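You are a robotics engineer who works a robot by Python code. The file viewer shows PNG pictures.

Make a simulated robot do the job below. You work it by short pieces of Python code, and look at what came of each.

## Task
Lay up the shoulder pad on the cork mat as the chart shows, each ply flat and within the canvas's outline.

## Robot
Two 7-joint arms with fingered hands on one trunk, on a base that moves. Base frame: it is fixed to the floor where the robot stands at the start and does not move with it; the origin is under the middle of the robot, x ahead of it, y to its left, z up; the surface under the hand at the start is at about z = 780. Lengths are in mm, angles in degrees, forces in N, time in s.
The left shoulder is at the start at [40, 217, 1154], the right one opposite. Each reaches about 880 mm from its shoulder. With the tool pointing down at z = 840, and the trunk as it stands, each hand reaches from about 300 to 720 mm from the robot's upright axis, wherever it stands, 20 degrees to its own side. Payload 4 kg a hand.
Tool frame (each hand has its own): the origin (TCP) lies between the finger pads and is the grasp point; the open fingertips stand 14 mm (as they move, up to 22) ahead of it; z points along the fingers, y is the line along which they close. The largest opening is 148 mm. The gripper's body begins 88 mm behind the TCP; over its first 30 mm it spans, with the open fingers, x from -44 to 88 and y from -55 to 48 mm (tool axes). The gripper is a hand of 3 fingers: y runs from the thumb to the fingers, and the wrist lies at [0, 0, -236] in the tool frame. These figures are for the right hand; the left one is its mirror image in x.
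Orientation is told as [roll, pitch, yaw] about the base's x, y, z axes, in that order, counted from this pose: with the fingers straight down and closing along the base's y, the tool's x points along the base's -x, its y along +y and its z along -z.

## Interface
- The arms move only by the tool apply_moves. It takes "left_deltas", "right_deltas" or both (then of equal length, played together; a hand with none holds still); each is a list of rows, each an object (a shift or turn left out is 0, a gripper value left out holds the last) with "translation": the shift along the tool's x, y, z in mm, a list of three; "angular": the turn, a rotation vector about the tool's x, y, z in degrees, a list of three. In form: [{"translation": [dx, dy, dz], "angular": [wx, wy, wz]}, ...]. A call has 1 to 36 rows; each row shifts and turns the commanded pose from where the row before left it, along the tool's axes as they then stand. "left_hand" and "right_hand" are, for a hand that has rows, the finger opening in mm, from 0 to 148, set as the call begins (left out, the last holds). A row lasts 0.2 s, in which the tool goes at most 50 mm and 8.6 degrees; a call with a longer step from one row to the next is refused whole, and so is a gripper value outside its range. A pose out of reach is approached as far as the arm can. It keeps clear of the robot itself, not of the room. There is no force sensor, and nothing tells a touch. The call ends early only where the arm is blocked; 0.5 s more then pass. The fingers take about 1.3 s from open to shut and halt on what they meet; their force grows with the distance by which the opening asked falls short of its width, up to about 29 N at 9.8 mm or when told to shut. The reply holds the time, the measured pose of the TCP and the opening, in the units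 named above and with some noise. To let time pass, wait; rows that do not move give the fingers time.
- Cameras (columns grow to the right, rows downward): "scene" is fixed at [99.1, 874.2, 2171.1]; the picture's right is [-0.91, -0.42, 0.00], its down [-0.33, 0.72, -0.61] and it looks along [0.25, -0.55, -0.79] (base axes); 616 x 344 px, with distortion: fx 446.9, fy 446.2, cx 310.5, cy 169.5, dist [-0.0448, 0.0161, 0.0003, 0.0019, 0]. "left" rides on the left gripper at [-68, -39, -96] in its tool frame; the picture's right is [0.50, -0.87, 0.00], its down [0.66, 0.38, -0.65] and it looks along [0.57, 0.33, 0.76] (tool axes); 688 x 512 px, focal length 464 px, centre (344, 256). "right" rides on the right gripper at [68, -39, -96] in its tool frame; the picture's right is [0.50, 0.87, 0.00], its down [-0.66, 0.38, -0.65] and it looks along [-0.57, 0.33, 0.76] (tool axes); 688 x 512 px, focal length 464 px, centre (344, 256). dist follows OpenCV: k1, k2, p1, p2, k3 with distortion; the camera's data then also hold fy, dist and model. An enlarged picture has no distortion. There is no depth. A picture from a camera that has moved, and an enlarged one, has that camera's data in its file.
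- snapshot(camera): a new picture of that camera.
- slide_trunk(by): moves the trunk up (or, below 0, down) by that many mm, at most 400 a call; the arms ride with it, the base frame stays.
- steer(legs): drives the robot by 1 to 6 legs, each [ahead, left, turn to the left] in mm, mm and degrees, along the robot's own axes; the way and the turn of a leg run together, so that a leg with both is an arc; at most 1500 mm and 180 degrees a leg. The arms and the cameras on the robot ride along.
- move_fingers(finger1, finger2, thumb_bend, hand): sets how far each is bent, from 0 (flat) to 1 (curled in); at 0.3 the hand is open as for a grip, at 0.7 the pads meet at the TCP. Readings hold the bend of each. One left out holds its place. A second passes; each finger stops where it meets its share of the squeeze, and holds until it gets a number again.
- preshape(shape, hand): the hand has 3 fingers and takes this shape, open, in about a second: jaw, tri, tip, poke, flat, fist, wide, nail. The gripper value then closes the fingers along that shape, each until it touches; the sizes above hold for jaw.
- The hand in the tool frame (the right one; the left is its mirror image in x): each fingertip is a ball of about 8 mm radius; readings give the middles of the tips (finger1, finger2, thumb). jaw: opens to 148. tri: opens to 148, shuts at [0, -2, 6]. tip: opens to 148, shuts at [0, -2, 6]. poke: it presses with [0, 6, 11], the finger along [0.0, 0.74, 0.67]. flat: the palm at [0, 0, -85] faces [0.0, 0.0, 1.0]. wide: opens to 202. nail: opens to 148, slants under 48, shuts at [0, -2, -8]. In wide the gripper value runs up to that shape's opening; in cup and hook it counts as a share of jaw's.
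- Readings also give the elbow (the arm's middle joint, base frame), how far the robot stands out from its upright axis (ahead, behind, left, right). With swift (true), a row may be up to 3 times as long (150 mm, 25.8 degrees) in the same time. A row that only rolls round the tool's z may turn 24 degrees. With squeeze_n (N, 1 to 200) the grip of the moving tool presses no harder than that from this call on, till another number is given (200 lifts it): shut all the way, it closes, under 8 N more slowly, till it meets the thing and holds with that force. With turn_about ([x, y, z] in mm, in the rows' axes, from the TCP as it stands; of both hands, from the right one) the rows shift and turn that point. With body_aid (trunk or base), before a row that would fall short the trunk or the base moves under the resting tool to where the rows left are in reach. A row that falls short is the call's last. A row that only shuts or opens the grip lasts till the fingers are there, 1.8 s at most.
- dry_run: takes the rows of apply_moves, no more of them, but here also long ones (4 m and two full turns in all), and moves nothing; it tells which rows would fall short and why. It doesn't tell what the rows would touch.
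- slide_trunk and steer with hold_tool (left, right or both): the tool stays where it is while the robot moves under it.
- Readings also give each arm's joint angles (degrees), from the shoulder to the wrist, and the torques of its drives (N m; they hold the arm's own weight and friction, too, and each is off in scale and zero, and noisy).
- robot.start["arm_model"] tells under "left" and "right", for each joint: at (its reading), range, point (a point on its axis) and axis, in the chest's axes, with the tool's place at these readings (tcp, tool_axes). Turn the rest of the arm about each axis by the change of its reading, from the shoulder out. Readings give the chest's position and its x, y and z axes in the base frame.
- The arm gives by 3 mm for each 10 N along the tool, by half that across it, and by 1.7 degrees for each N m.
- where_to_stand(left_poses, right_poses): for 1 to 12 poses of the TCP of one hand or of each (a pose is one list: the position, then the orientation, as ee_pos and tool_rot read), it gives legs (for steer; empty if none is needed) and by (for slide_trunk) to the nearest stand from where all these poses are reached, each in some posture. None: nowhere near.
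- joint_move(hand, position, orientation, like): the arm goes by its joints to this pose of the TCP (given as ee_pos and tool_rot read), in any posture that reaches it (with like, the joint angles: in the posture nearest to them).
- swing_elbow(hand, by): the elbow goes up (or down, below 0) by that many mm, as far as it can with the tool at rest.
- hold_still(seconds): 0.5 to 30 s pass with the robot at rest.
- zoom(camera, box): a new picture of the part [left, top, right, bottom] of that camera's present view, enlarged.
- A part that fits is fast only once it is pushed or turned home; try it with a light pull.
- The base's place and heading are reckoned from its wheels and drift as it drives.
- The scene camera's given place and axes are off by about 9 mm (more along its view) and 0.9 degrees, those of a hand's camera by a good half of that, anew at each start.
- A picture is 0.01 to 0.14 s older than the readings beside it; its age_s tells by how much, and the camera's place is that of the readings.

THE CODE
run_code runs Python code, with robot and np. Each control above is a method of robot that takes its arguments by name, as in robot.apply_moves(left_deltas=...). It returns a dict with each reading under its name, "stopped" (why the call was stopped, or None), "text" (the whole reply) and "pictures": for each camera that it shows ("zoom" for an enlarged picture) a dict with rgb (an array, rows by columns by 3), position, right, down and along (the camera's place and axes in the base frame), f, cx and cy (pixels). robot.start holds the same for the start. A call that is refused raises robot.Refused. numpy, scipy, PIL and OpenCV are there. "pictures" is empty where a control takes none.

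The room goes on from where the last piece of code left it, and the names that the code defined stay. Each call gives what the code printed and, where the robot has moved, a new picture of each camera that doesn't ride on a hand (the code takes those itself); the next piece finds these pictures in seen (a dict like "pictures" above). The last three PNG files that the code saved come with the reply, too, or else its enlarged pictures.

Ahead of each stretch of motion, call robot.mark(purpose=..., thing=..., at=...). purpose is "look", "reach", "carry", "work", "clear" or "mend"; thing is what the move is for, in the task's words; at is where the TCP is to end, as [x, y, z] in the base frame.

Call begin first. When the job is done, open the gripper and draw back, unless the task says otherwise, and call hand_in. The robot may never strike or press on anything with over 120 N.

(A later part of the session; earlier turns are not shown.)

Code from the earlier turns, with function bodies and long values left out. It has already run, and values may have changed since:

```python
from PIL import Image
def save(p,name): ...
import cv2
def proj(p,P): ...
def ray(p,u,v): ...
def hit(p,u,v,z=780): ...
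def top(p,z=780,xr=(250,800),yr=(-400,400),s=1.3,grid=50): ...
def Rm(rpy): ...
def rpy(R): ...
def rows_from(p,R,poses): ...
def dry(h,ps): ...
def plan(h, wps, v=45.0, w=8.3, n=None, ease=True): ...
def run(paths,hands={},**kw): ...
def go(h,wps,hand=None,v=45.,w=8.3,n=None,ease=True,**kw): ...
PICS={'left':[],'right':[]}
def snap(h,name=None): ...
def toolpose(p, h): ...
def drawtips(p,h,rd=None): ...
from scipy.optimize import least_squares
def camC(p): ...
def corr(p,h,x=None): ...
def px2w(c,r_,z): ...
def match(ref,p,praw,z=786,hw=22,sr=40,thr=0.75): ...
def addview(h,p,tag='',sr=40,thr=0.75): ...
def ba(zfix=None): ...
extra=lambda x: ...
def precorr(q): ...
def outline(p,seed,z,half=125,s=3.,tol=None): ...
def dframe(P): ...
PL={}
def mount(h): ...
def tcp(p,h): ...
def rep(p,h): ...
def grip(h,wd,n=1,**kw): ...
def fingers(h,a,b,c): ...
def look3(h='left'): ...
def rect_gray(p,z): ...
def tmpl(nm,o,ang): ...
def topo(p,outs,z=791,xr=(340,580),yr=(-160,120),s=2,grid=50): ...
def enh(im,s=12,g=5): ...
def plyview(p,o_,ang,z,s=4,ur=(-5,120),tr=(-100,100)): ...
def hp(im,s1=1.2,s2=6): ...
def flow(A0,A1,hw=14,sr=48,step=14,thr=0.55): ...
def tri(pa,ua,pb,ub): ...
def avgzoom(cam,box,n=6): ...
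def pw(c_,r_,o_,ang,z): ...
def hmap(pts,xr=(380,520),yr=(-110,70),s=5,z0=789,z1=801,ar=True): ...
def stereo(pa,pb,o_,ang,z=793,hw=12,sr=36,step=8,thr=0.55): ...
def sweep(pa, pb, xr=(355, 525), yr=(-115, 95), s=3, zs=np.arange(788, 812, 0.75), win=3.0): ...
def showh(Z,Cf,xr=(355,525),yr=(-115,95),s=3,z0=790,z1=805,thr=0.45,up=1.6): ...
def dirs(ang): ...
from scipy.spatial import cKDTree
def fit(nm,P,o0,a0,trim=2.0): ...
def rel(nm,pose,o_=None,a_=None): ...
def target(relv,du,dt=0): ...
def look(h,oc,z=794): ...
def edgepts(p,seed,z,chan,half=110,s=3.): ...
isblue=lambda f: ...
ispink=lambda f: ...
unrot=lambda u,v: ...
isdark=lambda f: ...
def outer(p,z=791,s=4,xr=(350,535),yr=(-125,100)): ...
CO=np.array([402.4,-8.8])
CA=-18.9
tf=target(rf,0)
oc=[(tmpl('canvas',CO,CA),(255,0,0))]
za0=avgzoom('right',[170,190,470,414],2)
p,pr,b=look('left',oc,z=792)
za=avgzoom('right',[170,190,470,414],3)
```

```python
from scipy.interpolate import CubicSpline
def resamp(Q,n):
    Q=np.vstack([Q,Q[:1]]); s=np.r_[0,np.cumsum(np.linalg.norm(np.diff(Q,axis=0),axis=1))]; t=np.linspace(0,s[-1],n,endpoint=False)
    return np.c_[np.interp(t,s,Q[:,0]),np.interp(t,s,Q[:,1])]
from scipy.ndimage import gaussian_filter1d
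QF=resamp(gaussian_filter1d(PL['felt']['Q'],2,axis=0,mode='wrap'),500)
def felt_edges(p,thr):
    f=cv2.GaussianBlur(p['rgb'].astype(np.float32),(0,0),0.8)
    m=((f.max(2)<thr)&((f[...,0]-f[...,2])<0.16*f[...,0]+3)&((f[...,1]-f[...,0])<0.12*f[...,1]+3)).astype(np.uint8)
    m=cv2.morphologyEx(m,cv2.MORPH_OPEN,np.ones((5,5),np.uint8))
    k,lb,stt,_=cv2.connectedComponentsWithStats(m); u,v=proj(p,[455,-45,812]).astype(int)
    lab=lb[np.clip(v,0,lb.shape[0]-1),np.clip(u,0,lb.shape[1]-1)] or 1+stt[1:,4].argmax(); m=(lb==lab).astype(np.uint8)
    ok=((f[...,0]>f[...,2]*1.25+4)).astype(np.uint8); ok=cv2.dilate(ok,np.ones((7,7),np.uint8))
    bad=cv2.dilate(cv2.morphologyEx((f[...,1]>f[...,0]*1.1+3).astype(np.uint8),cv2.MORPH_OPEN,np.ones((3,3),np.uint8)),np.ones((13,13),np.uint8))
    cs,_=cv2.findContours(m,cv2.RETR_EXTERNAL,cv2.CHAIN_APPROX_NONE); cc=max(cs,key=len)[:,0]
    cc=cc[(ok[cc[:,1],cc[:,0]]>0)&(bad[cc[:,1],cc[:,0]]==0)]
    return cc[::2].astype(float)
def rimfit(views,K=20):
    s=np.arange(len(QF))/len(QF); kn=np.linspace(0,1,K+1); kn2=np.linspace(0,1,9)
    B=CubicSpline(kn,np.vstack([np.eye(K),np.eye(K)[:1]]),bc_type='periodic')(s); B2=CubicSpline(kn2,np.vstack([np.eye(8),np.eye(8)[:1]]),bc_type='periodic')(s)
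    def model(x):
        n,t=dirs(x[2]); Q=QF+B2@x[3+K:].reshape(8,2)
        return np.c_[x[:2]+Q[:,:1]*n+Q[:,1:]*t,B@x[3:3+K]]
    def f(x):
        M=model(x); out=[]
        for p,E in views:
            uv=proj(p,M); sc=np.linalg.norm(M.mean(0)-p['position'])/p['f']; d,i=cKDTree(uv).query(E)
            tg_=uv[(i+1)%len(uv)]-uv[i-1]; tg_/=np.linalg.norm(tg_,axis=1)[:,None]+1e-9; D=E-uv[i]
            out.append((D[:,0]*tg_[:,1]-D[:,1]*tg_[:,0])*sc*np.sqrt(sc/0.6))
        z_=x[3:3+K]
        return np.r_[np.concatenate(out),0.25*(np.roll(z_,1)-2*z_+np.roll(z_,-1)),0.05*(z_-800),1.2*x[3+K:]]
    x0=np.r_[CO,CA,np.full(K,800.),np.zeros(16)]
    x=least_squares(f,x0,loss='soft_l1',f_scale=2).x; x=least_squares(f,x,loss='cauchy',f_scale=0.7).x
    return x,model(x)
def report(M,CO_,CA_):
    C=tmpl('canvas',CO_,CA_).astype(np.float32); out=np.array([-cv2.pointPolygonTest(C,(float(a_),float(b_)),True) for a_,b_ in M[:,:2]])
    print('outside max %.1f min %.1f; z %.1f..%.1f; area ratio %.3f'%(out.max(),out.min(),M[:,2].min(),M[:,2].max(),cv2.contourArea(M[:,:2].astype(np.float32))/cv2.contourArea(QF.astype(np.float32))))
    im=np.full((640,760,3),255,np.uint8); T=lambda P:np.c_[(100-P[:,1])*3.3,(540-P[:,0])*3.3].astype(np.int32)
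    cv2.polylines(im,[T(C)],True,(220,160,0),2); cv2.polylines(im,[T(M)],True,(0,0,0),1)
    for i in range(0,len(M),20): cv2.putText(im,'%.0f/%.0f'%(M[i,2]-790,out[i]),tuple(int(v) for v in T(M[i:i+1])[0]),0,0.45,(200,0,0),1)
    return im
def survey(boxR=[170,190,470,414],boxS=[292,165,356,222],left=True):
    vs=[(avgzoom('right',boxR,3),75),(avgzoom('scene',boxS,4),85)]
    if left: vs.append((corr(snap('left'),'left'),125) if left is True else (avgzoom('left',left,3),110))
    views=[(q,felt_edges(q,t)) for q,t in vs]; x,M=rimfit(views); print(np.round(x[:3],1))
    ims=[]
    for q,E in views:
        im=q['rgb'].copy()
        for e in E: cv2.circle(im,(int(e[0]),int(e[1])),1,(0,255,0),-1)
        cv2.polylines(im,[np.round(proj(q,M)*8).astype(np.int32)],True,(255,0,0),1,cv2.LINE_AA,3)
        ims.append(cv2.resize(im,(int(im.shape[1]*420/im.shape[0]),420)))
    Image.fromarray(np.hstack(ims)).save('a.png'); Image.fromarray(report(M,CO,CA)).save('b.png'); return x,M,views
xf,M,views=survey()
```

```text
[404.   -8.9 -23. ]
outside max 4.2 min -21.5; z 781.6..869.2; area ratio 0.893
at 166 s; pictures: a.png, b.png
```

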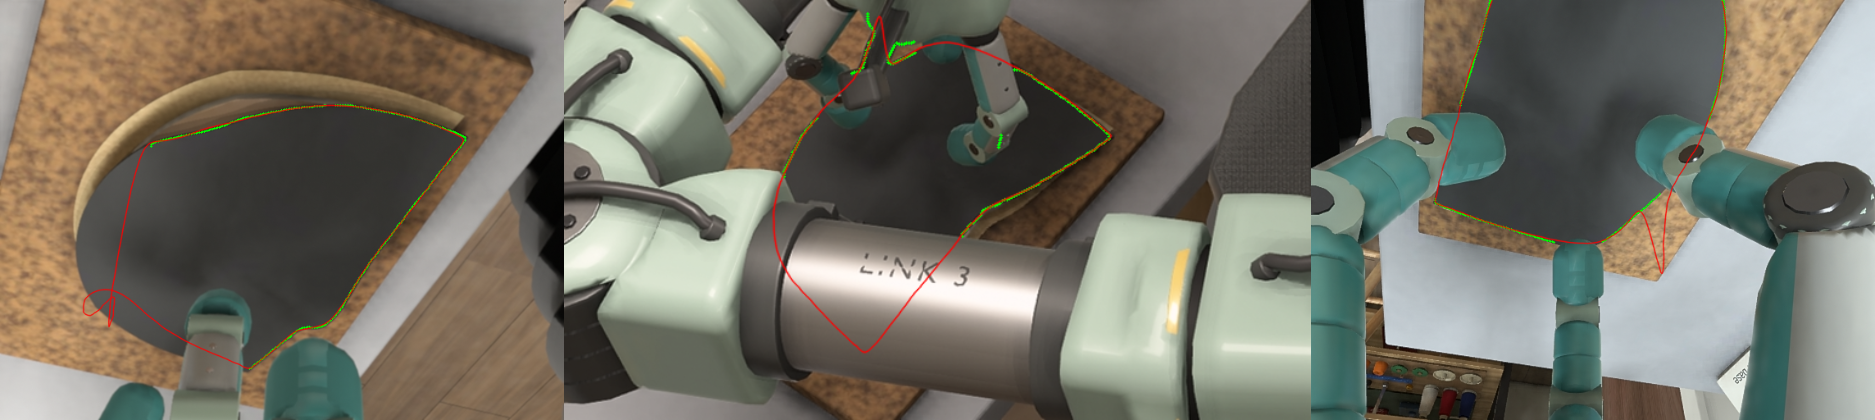

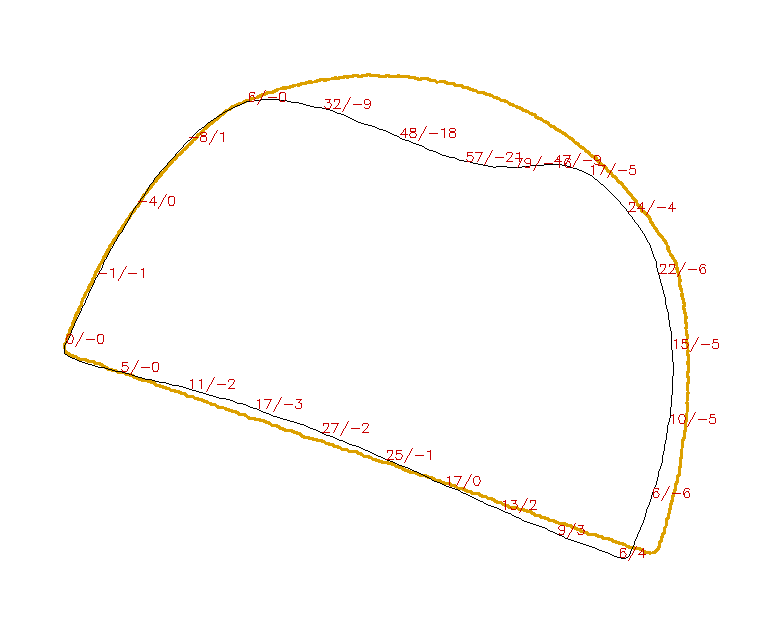

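```python
from scipy.ndimage import map_coordinates
def local_edges(p,M,rng,thr):
    f=cv2.GaussianBlur(p['rgb'].astype(np.float32),(0,0),0.7); uv=proj(p,M); sc=np.linalg.norm(M.mean(0)-p['position'])/p['f']
    cen=uv.mean(0); out=[]; ts=np.arange(-rng/sc,rng/sc,0.5); k=max(4,int(1.5/sc/0.5))
    for i in range(0,len(uv),2):
        tg_=uv[(i+3)%len(uv)]-uv[i-3]; n=np.array([tg_[1],-tg_[0]]); n/=np.linalg.norm(n)+1e-9
        if n@(uv[i]-cen)<0:n=-n
        P=uv[i]+ts[:,None]*n
        C=np.stack([map_coordinates(f[...,c],[P[:,1],P[:,0]],order=1,cval=0) for c in range(3)],1)
        felt=(C.max(1)<thr)&(C[:,0]-C[:,2]<0.2*C[:,0]+2)&(C[:,1]-C[:,0]<0.13*C[:,1]+2)&(C.min(1)>8)
        warm=(C[:,0]>C[:,2]*1.25+4)&(C[:,0]>=C[:,1])
        c=[j for j in range(2*k,len(ts)-2*k) if felt[j-2*k:j].all() and not felt[j] and warm[j:j+2*k].mean()>0.6]
        if c: j=min(c,key=lambda j:abs(ts[j])); out.append(P[j])
    return np.array(out)
def survey(boxR=[170,190,470,414],boxS=[292,165,356,222],left=True,vs=None):
    if vs is None:
        vs=[(avgzoom('right',boxR,3),100),(avgzoom('scene',boxS,4),95)]
        if left: vs.append((corr(snap('left'),'left'),135) if left is True else (avgzoom('left',left,3),115))
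    n,t=dirs(CA); M=np.c_[CO+QF[:,:1]*n+QF[:,1:]*t,np.full(len(QF),804.)]
    for rng in (22,9,5):
        views=[(q,local_edges(q,M,rng,t_)) for q,t_ in vs]; views=[v for v in views if len(v[1])]; x,M=rimfit(views,K=24)
    ims=[]
    for q,E in views:
        im=q['rgb'].copy()
        for e in E: cv2.circle(im,(int(e[0]),int(e[1])),2,(0,255,0),-1)
        cv2.polylines(im,[np.round(proj(q,M)*8).astype(np.int32)],True,(255,0,0),1,cv2.LINE_AA,3)
        ims.append(cv2.resize(im,(int(im.shape[1]*420/im.shape[0]),420)))
    Image.fromarray(np.hstack(ims)).save('a.png'); Image.fromarray(report(M,CO,CA)).save('b.png'); return x,M,vs
xf,M,vs=survey()
```

```text
outside max 4.9 min -6.5; z 794.4..818.5; area ratio 0.964
at 166 s; pictures: a.png, b.png
```

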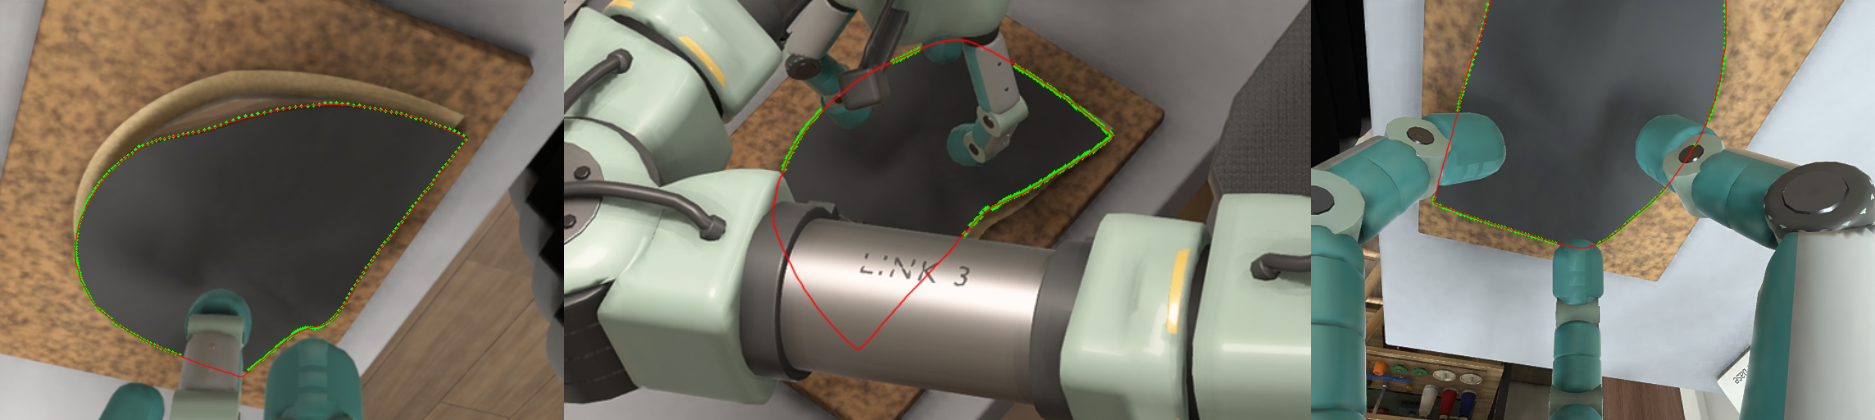

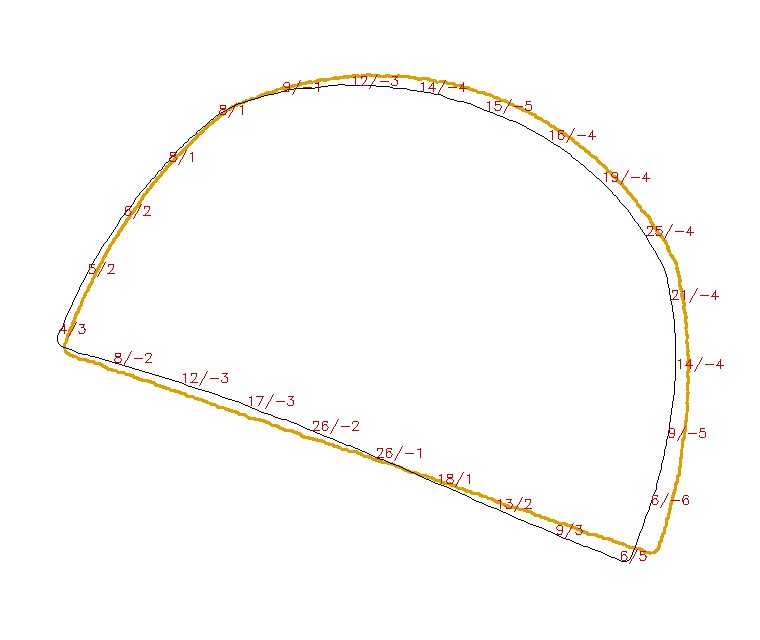

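```python
robot.mark(purpose='work',thing='felt cover',at=[450,-26,815])
c3=np.array([450.0,-26.5])
r=go('left',[[c3[0],c3[1],840,132]],hand=33,v=15)
r=go('left',[[c3[0],c3[1],812.5,132]],v=8)
p,pr,b=look('left',oc,z=795)
za=avgzoom('right',[170,190,470,414],3); Image.fromarray(cv2.resize(za['rgb'][::-1,::-1],None,fx=1.5,fy=1.5,interpolation=cv2.INTER_CUBIC)).save('a.png')
```

```text
left cmd [450.  -26.5 840.    0.    0.  132. ] meas [451.1, -25.8, 842.1] [0.0, -0.3, 132.1] w 33.2 bend [0.62, 0.62, 0.61] 
  tips [[-21.3, 11.9, 5.2], [21.1, 11.6, 6.2], [0.9, -23.6, 6.3]] 
  q [71.2, 22.1, -82.2, 116.8, -147.3, 121.8, 102.9] tau [17.04, -0.19, 5.64, 1.51, 0.06, -0.15, -0.04]
left cmd [450.  -26.5 812.5   0.    0.  132. ] meas [451.0, -26.6, 816.1] [0.0, -0.3, 132.1] w 33.2 bend [0.61, 0.62, 0.61] 
  tips [[-20.4, 12.1, 6.1], [20.1, 12.1, 5.3], [0.9, -23.6, 6.3]] 
  q [69.6, 22.2, -85.9, 115.0, -147.5, 116.2, 104.9] tau [15.16, -0.3, 4.57, 1.33, -0.08, -0.28, 0.05]
left true tcp [451.  -26.8 814.3] [-1.0000e-02 -2.6000e-01  1.3219e+02] minus cmd [ 1.  -0.3  1.8]
at 169 s; pictures: scene, r1.png, b.png, a.png
```

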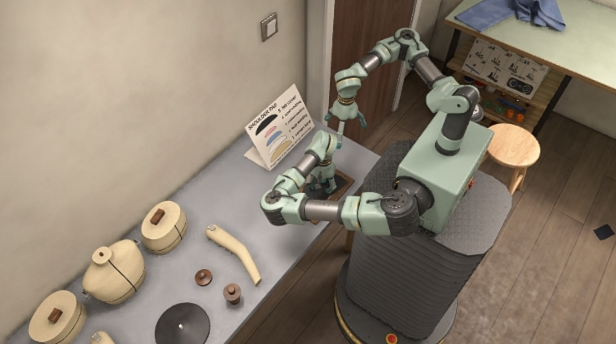

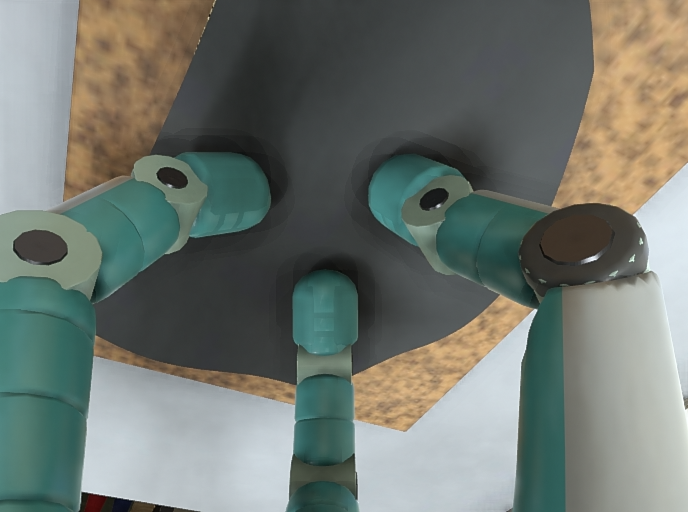

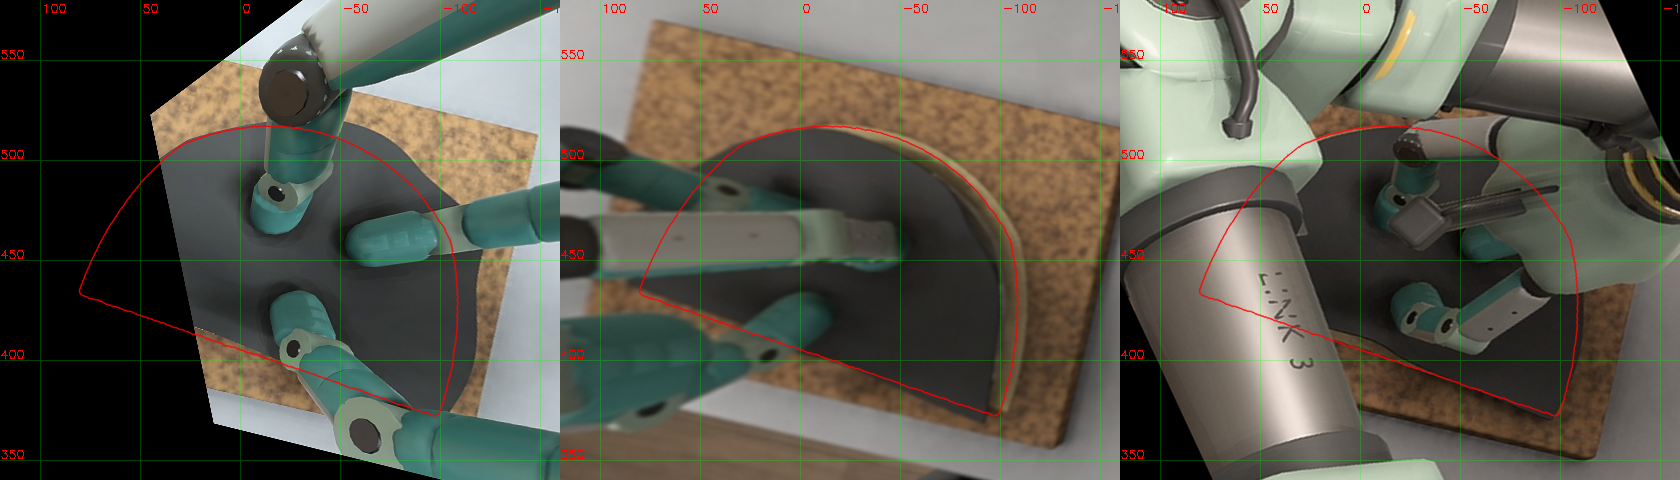

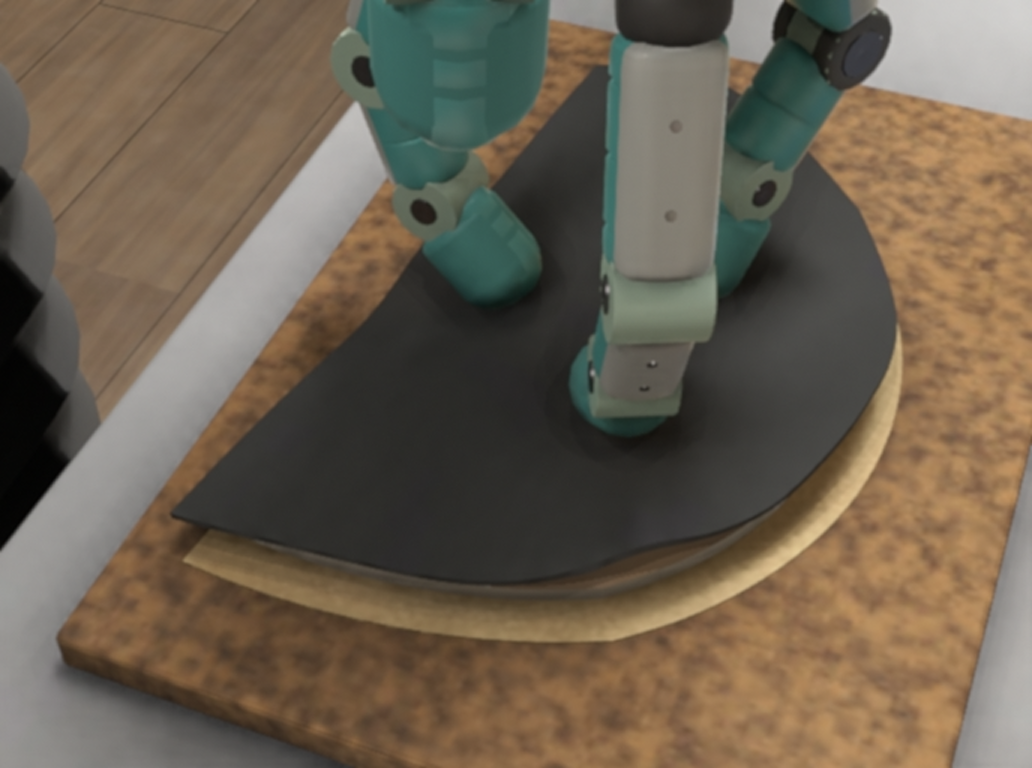

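```python
fingers('left',0.588,0.588,0.592)
xf,M,vs=survey(); print(xf[:3])
Image.fromarray(cv2.resize(vs[0][0]['rgb'][::-1,::-1],None,fx=1.3,fy=1.3,interpolation=cv2.INTER_CUBIC)).save('c.png')
```

```text
32.0 [0.59, 0.6, 0.6] [[-24.9, 13.3, 4.8], [23.5, 13.0, 5.2], [0.0, -25.0, 4.9]] 169.5 [15.33, 1.07, 4.72, 0.84, -0.17, -0.25, 0.0]
outside max 4.0 min -6.8; z 796.3..811.3; area ratio 0.968
[405.23763188  -5.94333285 -22.20975472]
at 170 s; pictures: scene, a.png, b.png, c.png
```

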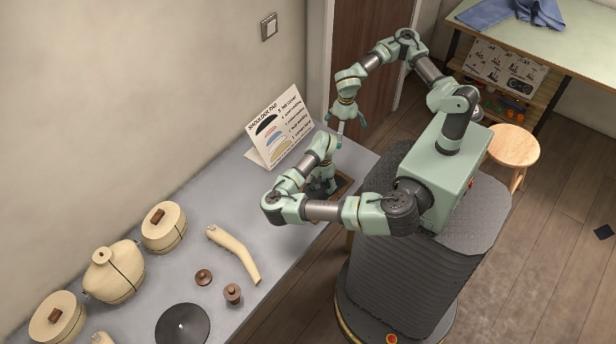

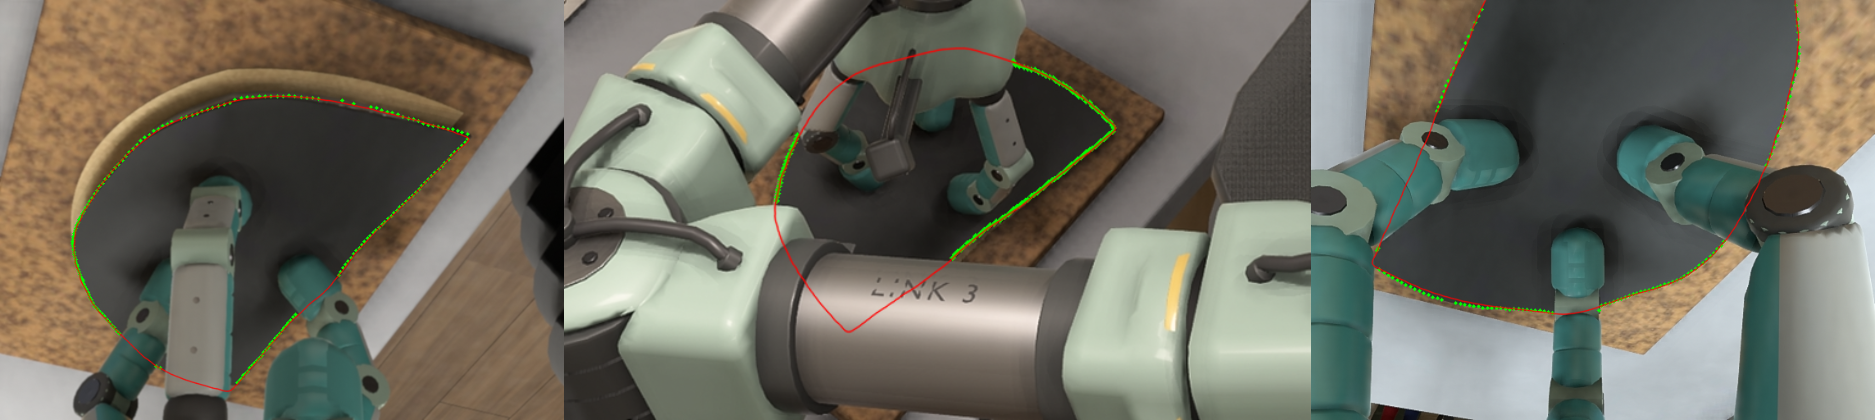

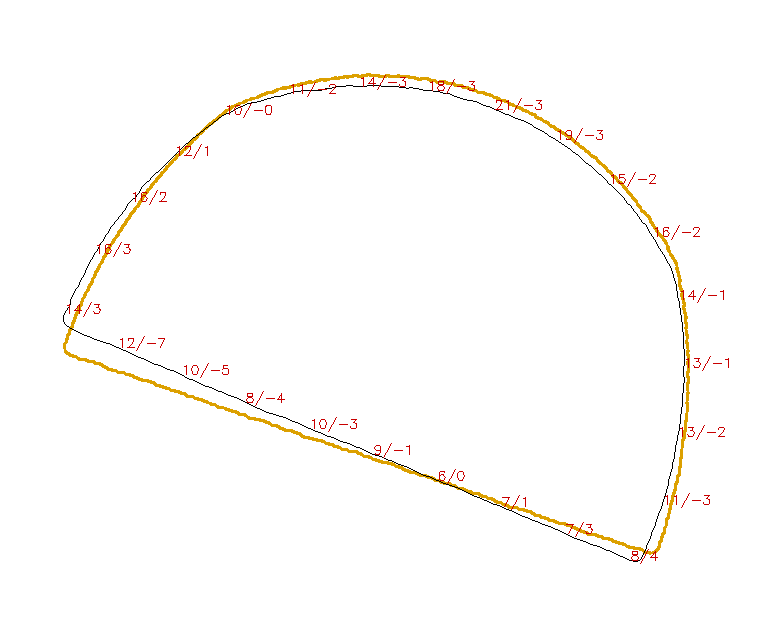

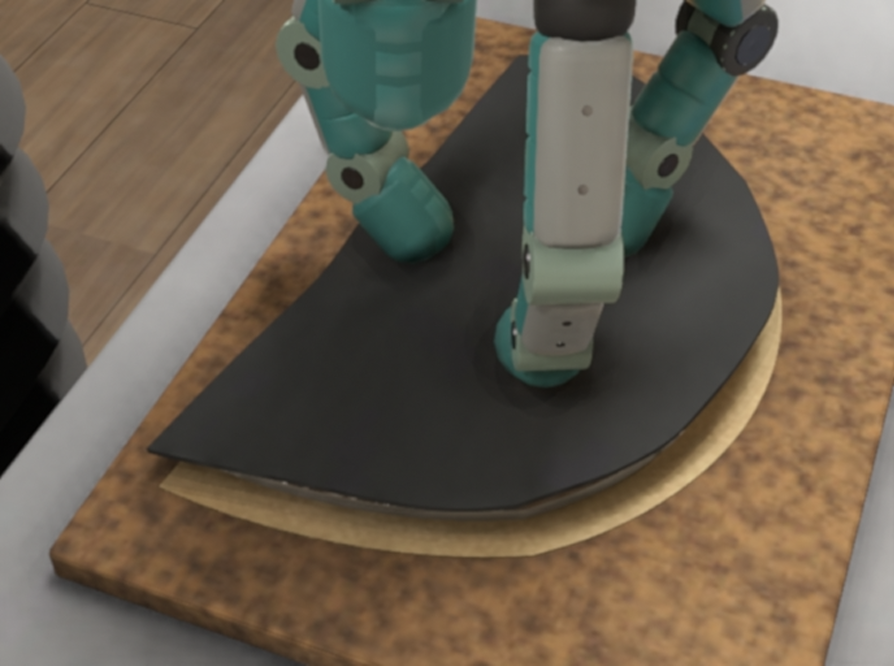

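```python
r=go('left',[[c3[0],c3[1]-0.2,813.8,133],[c3[0],c3[1]-0.6,814.2,135.5]],n=4)
xf,M,vs=survey(); print(xf[:3]); rep(PICS['left'][-1],'left')
Image.fromarray(np.hstack([topo(vs[0][0],oc,z=791,xr=(350,535),yr=(-125,100),s=3),topo(vs[1][0],oc,z=791,xr=(350,535),yr=(-125,100),s=3)])).save('c.png')
```

```text
left cmd [450.  -27.1 814.2   0.    0.  135.5] meas [450.7, -26.8, 816.6] [0.0, -0.1, 135.7] w 32.9 bend [0.59, 0.6, 0.59] 
  tips [[-26.1, 13.7, 5.0], [22.8, 13.4, 5.4], [0.4, -25.3, 5.1]] 
  q [69.2, 22.2, -85.2, 115.2, -148.2, 117.0, 107.9] tau [15.28, -0.17, 5.05, 1.45, -0.02, 0.06, 0.1]
outside max 1.0 min -3.7; z 795.5..810.5; area ratio 0.966
[403.86583829  -8.52467837 -19.98313388]
left true tcp [450.9 -27.6 814.3] [ 1.0000e-02 -1.1000e-01  1.3558e+02] minus cmd [ 0.9 -0.5  0.1]
at 171 s; pictures: scene, a.png, b.png, c.png
```

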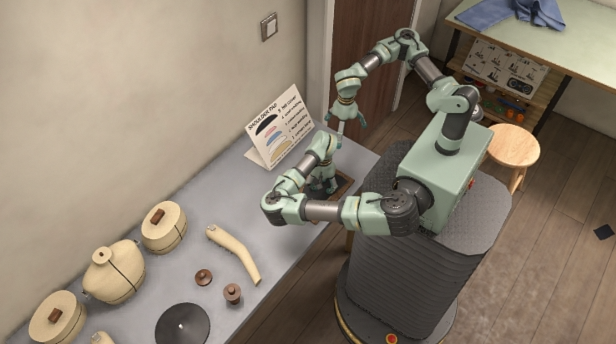

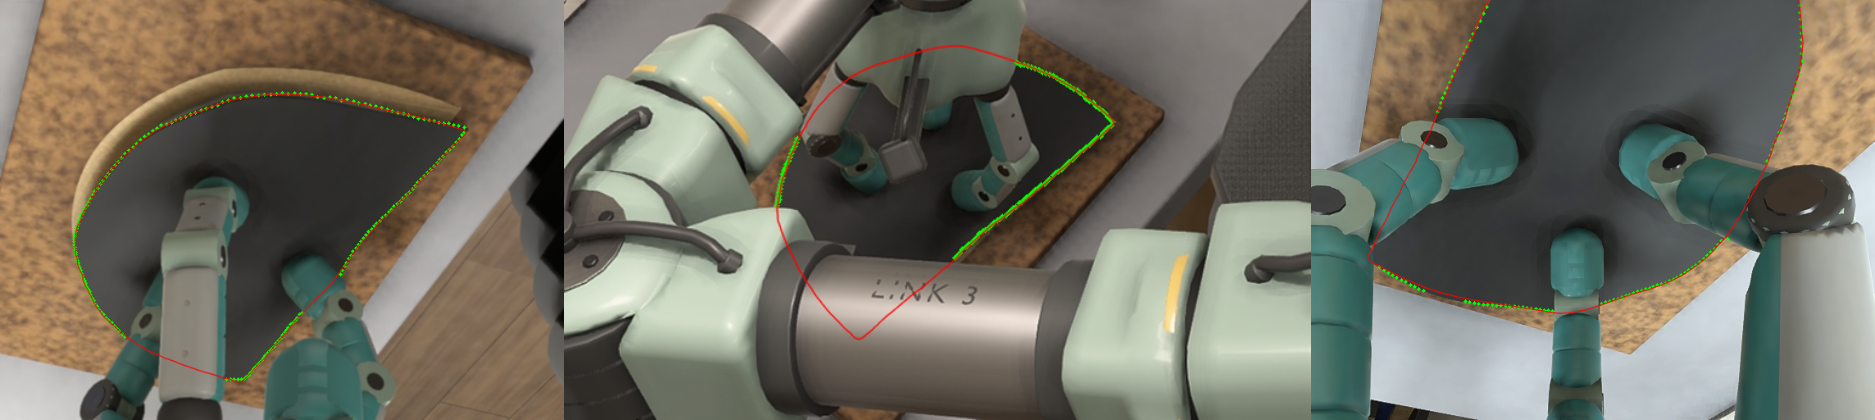

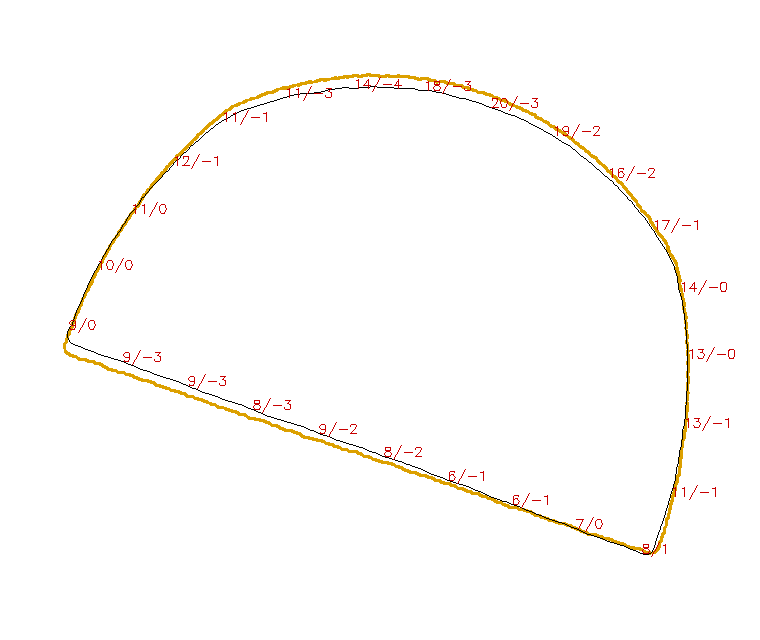

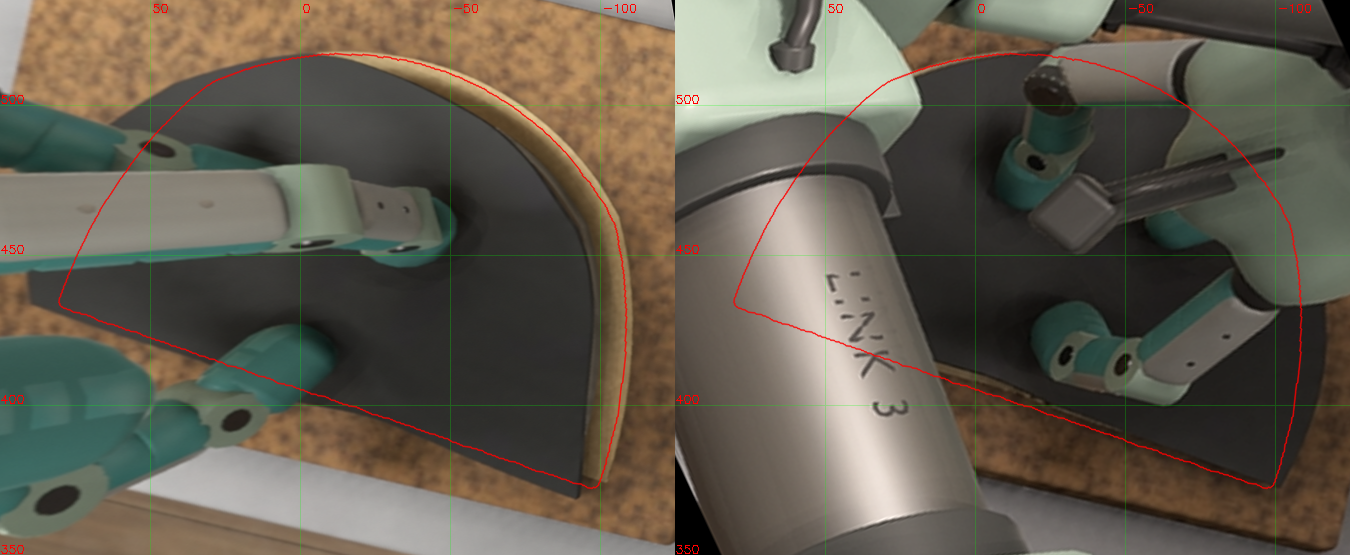

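```python
robot.mark(purpose='clear',thing='felt cover',at=[510,150,945])
r=go('left',[[c3[0],c3[1]-0.6,850,135.5]],v=14)
r=go('left',[[470,40,905,118],[510,150,945,95]],hand=148,v=40)
p=snap('left','l1.png')
xf,M,vs=survey(left=[200,150,520,388]); print(xf[:3])
```

```text
left cmd [450.  -27.1 850.    0.    0.  135.5] meas [450.1, -26.7, 850.4] [0.0, -0.2, 135.8] w 34.7 bend [0.58, 0.58, 0.59] 
  tips [[-26.1, 14.9, 4.8], [26.7, 14.8, 6.5], [0.0, -28.1, 7.1]] 
  q [72.9, 22.1, -83.2, 117.2, -145.2, 120.3, 108.1] tau [16.43, -0.11, 5.54, 1.55, -0.01, 0.04, 0.09]
left cmd [510. 150. 945.   0.   0.  95.] meas [510.8, 149.9, 946.6] [0.1, 0.0, 95.0] w 146.1 bend [0.3, 0.3, 0.31] 
  tips [[-71.4, 41.0, 6.8], [71.3, 40.7, 6.8], [-0.3, -82.1, 6.1]] 
  q [90.7, 51.2, -86.1, 120.9, -125.4, 114.7, 47.1] tau [15.23, 0.04, 6.11, -0.07, 0.01, -0.07, -0.03]
outside max 1.3 min -3.7; z 794.5..814.8; area ratio 0.966
[402.04698237 -10.3478202  -18.2620862 ]
at 174 s; pictures: scene, l1.png, a.png, b.png
```

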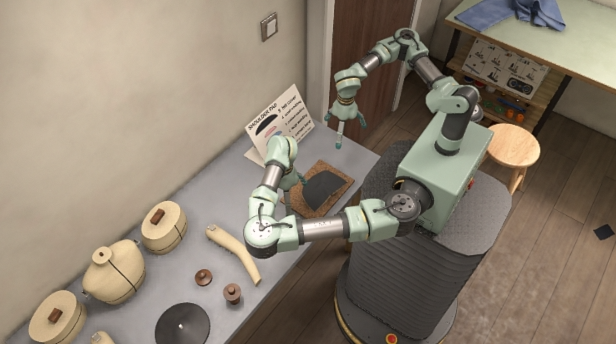

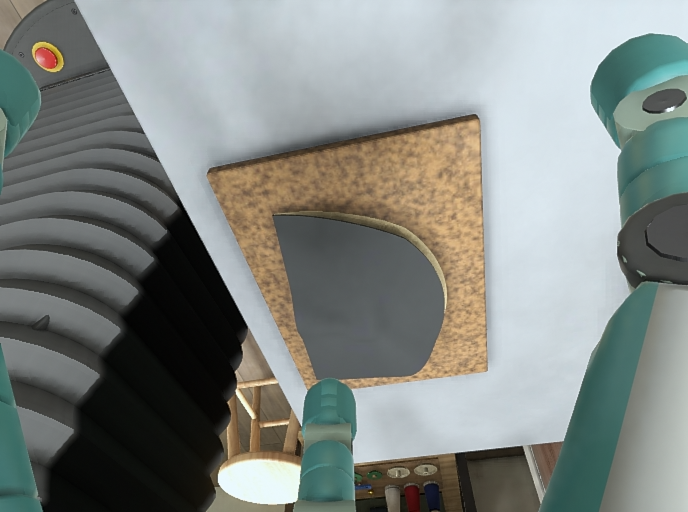

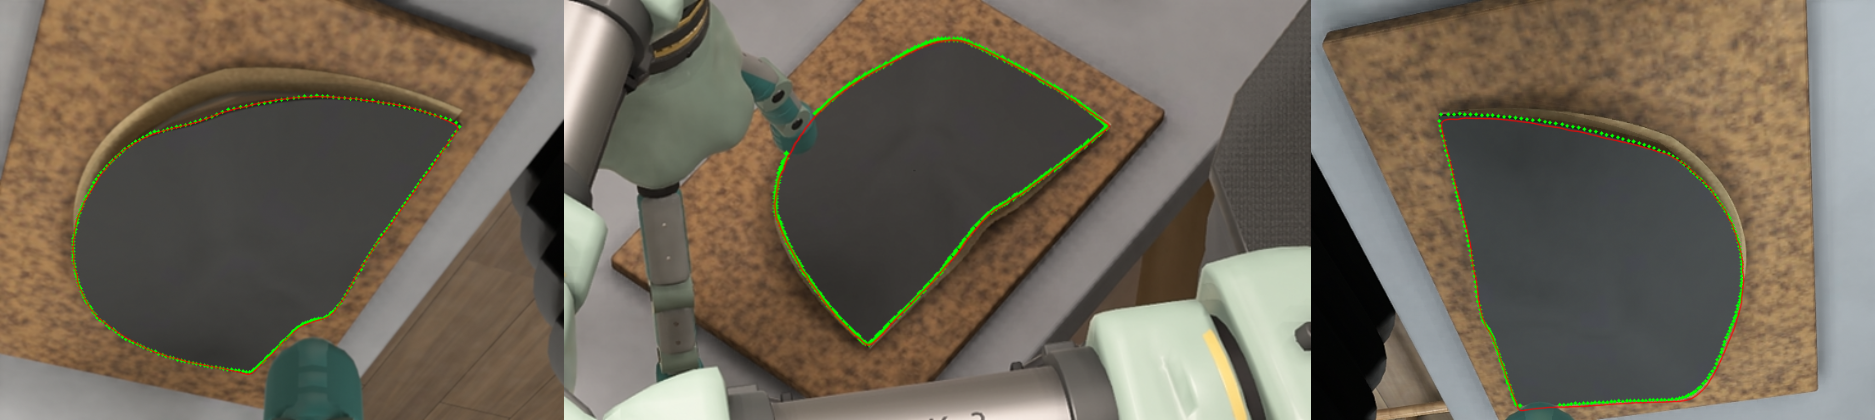

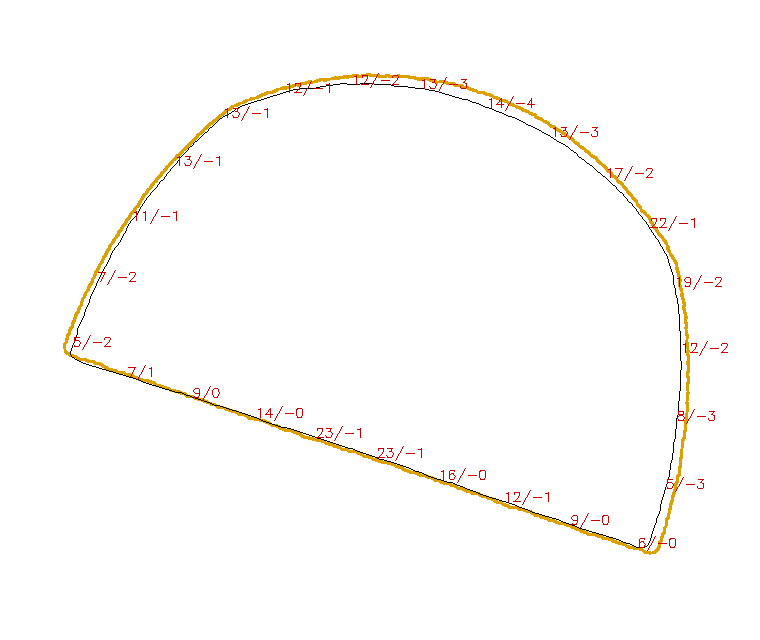

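```python
k3=dict(z=791,xr=(350,535),yr=(-125,100),s=2.7,grid=0)
of=[(tmpl('canvas',CO,CA),(255,0,0)),(M[:,:2],(0,255,255))]
Image.fromarray(np.hstack([topo(q,of,**k3) for q,_ in vs])).save('a.png')
zs_=avgzoom('scene',[298,168,352,214],6); Image.fromarray(cv2.resize(zs_['rgb'],None,fx=2,fy=2,interpolation=cv2.INTER_CUBIC)).save('b.png')
Image.fromarray(np.hstack([vs[0][0]['rgb'][::-1,::-1],vs[2][0]['rgb'][::-1,::-1]])).save('c.png')
```

```text
at 174 s; pictures: a.png, b.png, c.png
```

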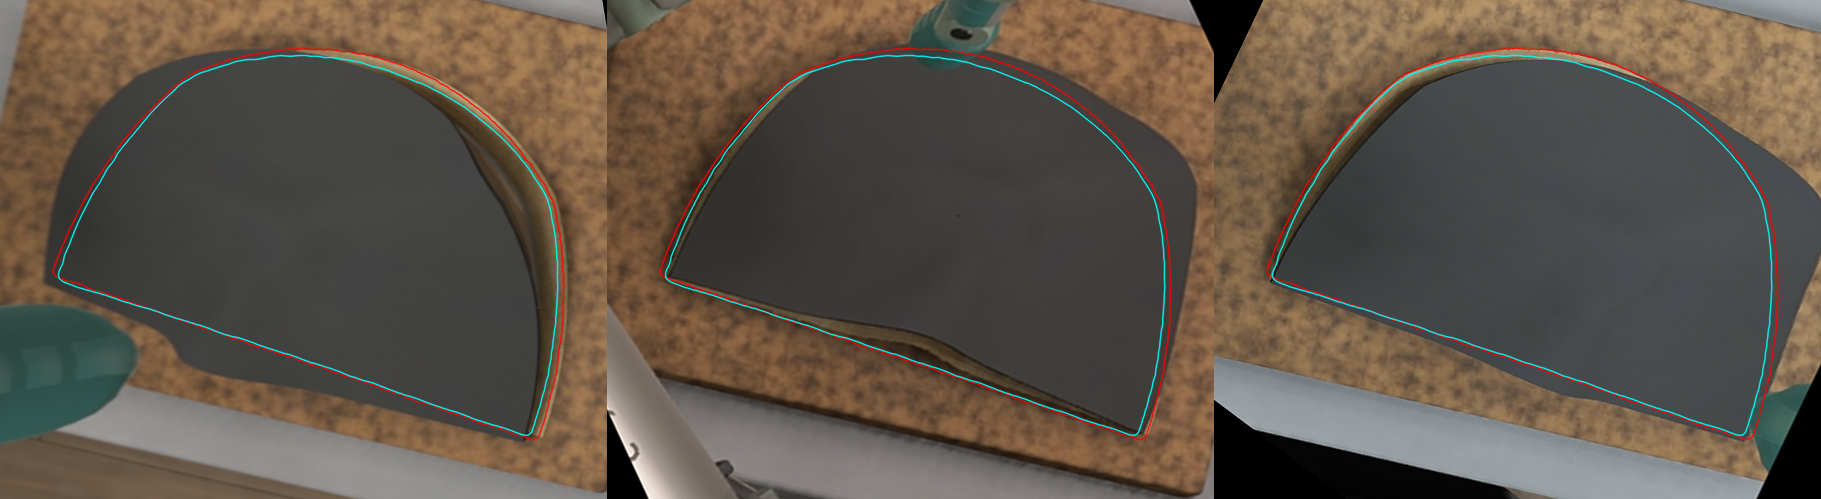

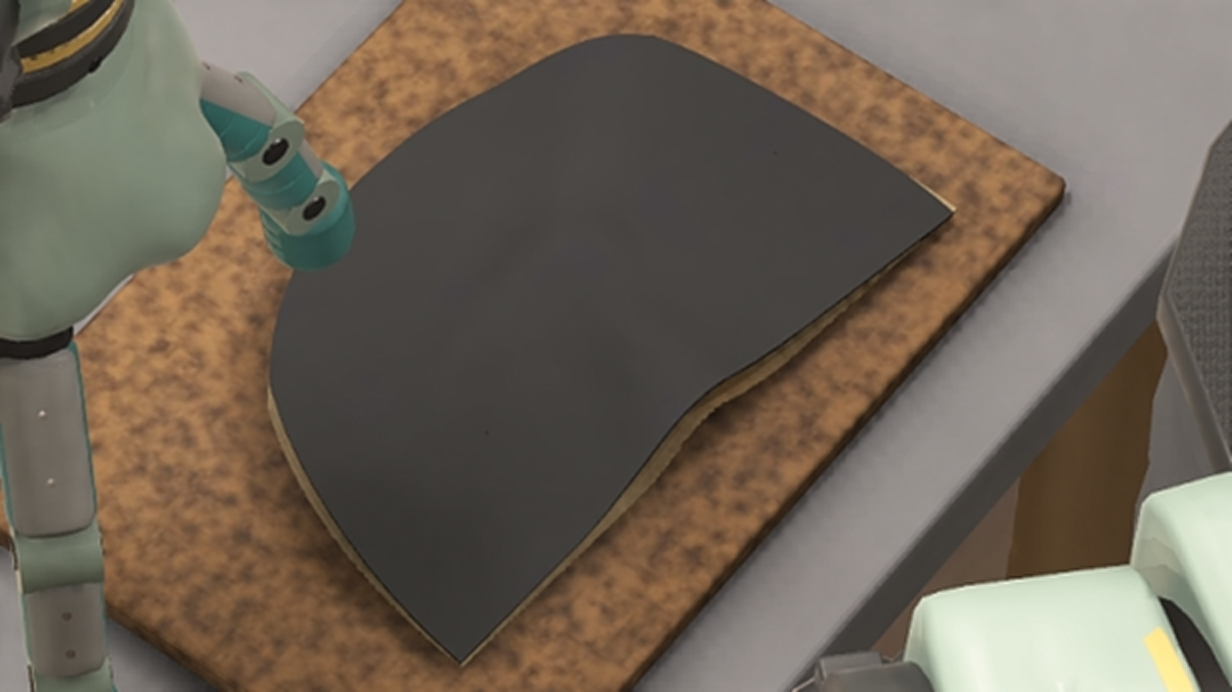

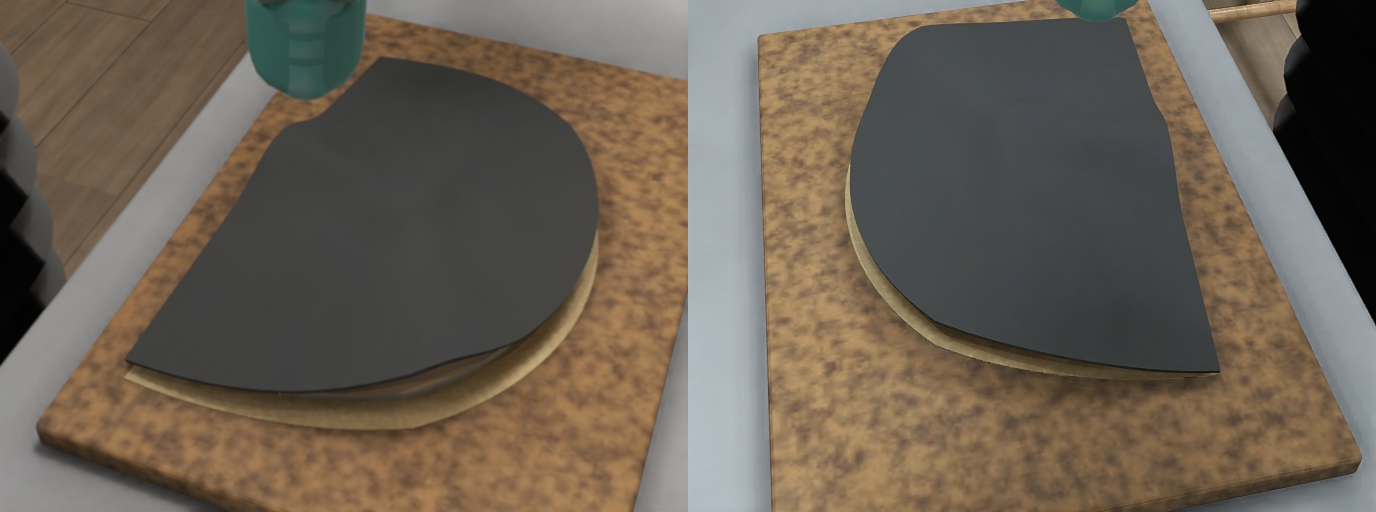

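```python
za=avgzoom('scene',[312,186,346,214],8); im=np.clip((za['rgb']/255.)**0.75*255,0,255).astype(np.uint8)
Image.fromarray(cv2.resize(im,None,fx=2.2,fy=2.2,interpolation=cv2.INTER_CUBIC)).save('a.png')
zb=avgzoom('left',[255,190,375,280],4); zc=avgzoom('right',[330,215,440,297],4)
g_=lambda q:np.clip((q['rgb'][::-1,::-1]/255.)**0.7*255,0,255).astype(np.uint8)
Image.fromarray(np.hstack([g_(zb),g_(zc)])).save('b.png')
sc=robot.zoom(camera='scene',box=[130,70,400,300]); save(sc['pictures']['zoom'],'c.png')
```

```text
at 174 s; pictures: a.png, b.png, c.png
```

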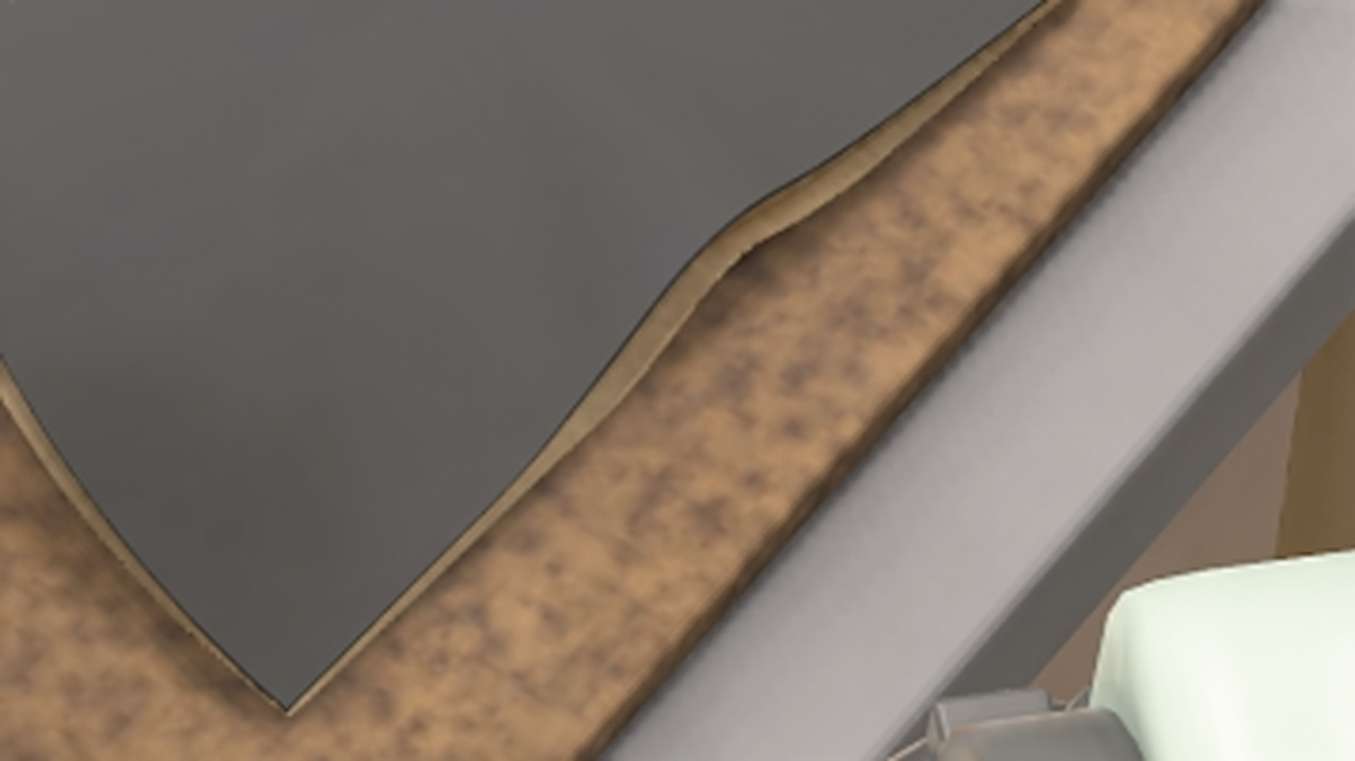

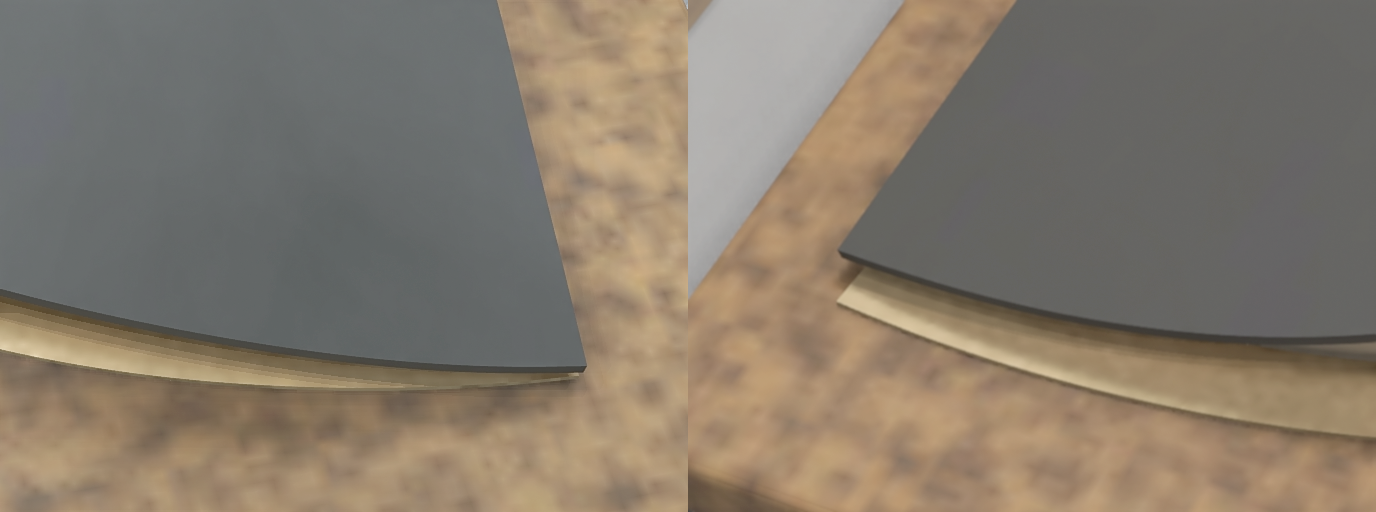

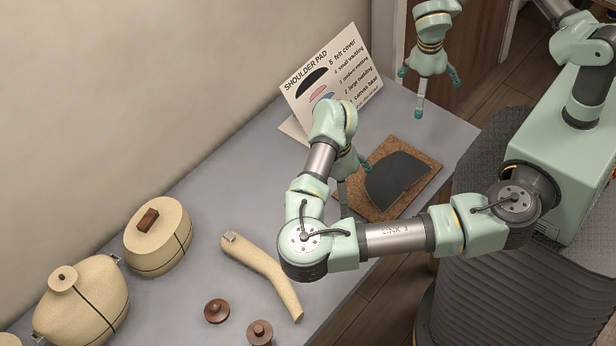

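Request:
hand_in()

```text
Handed in.
```

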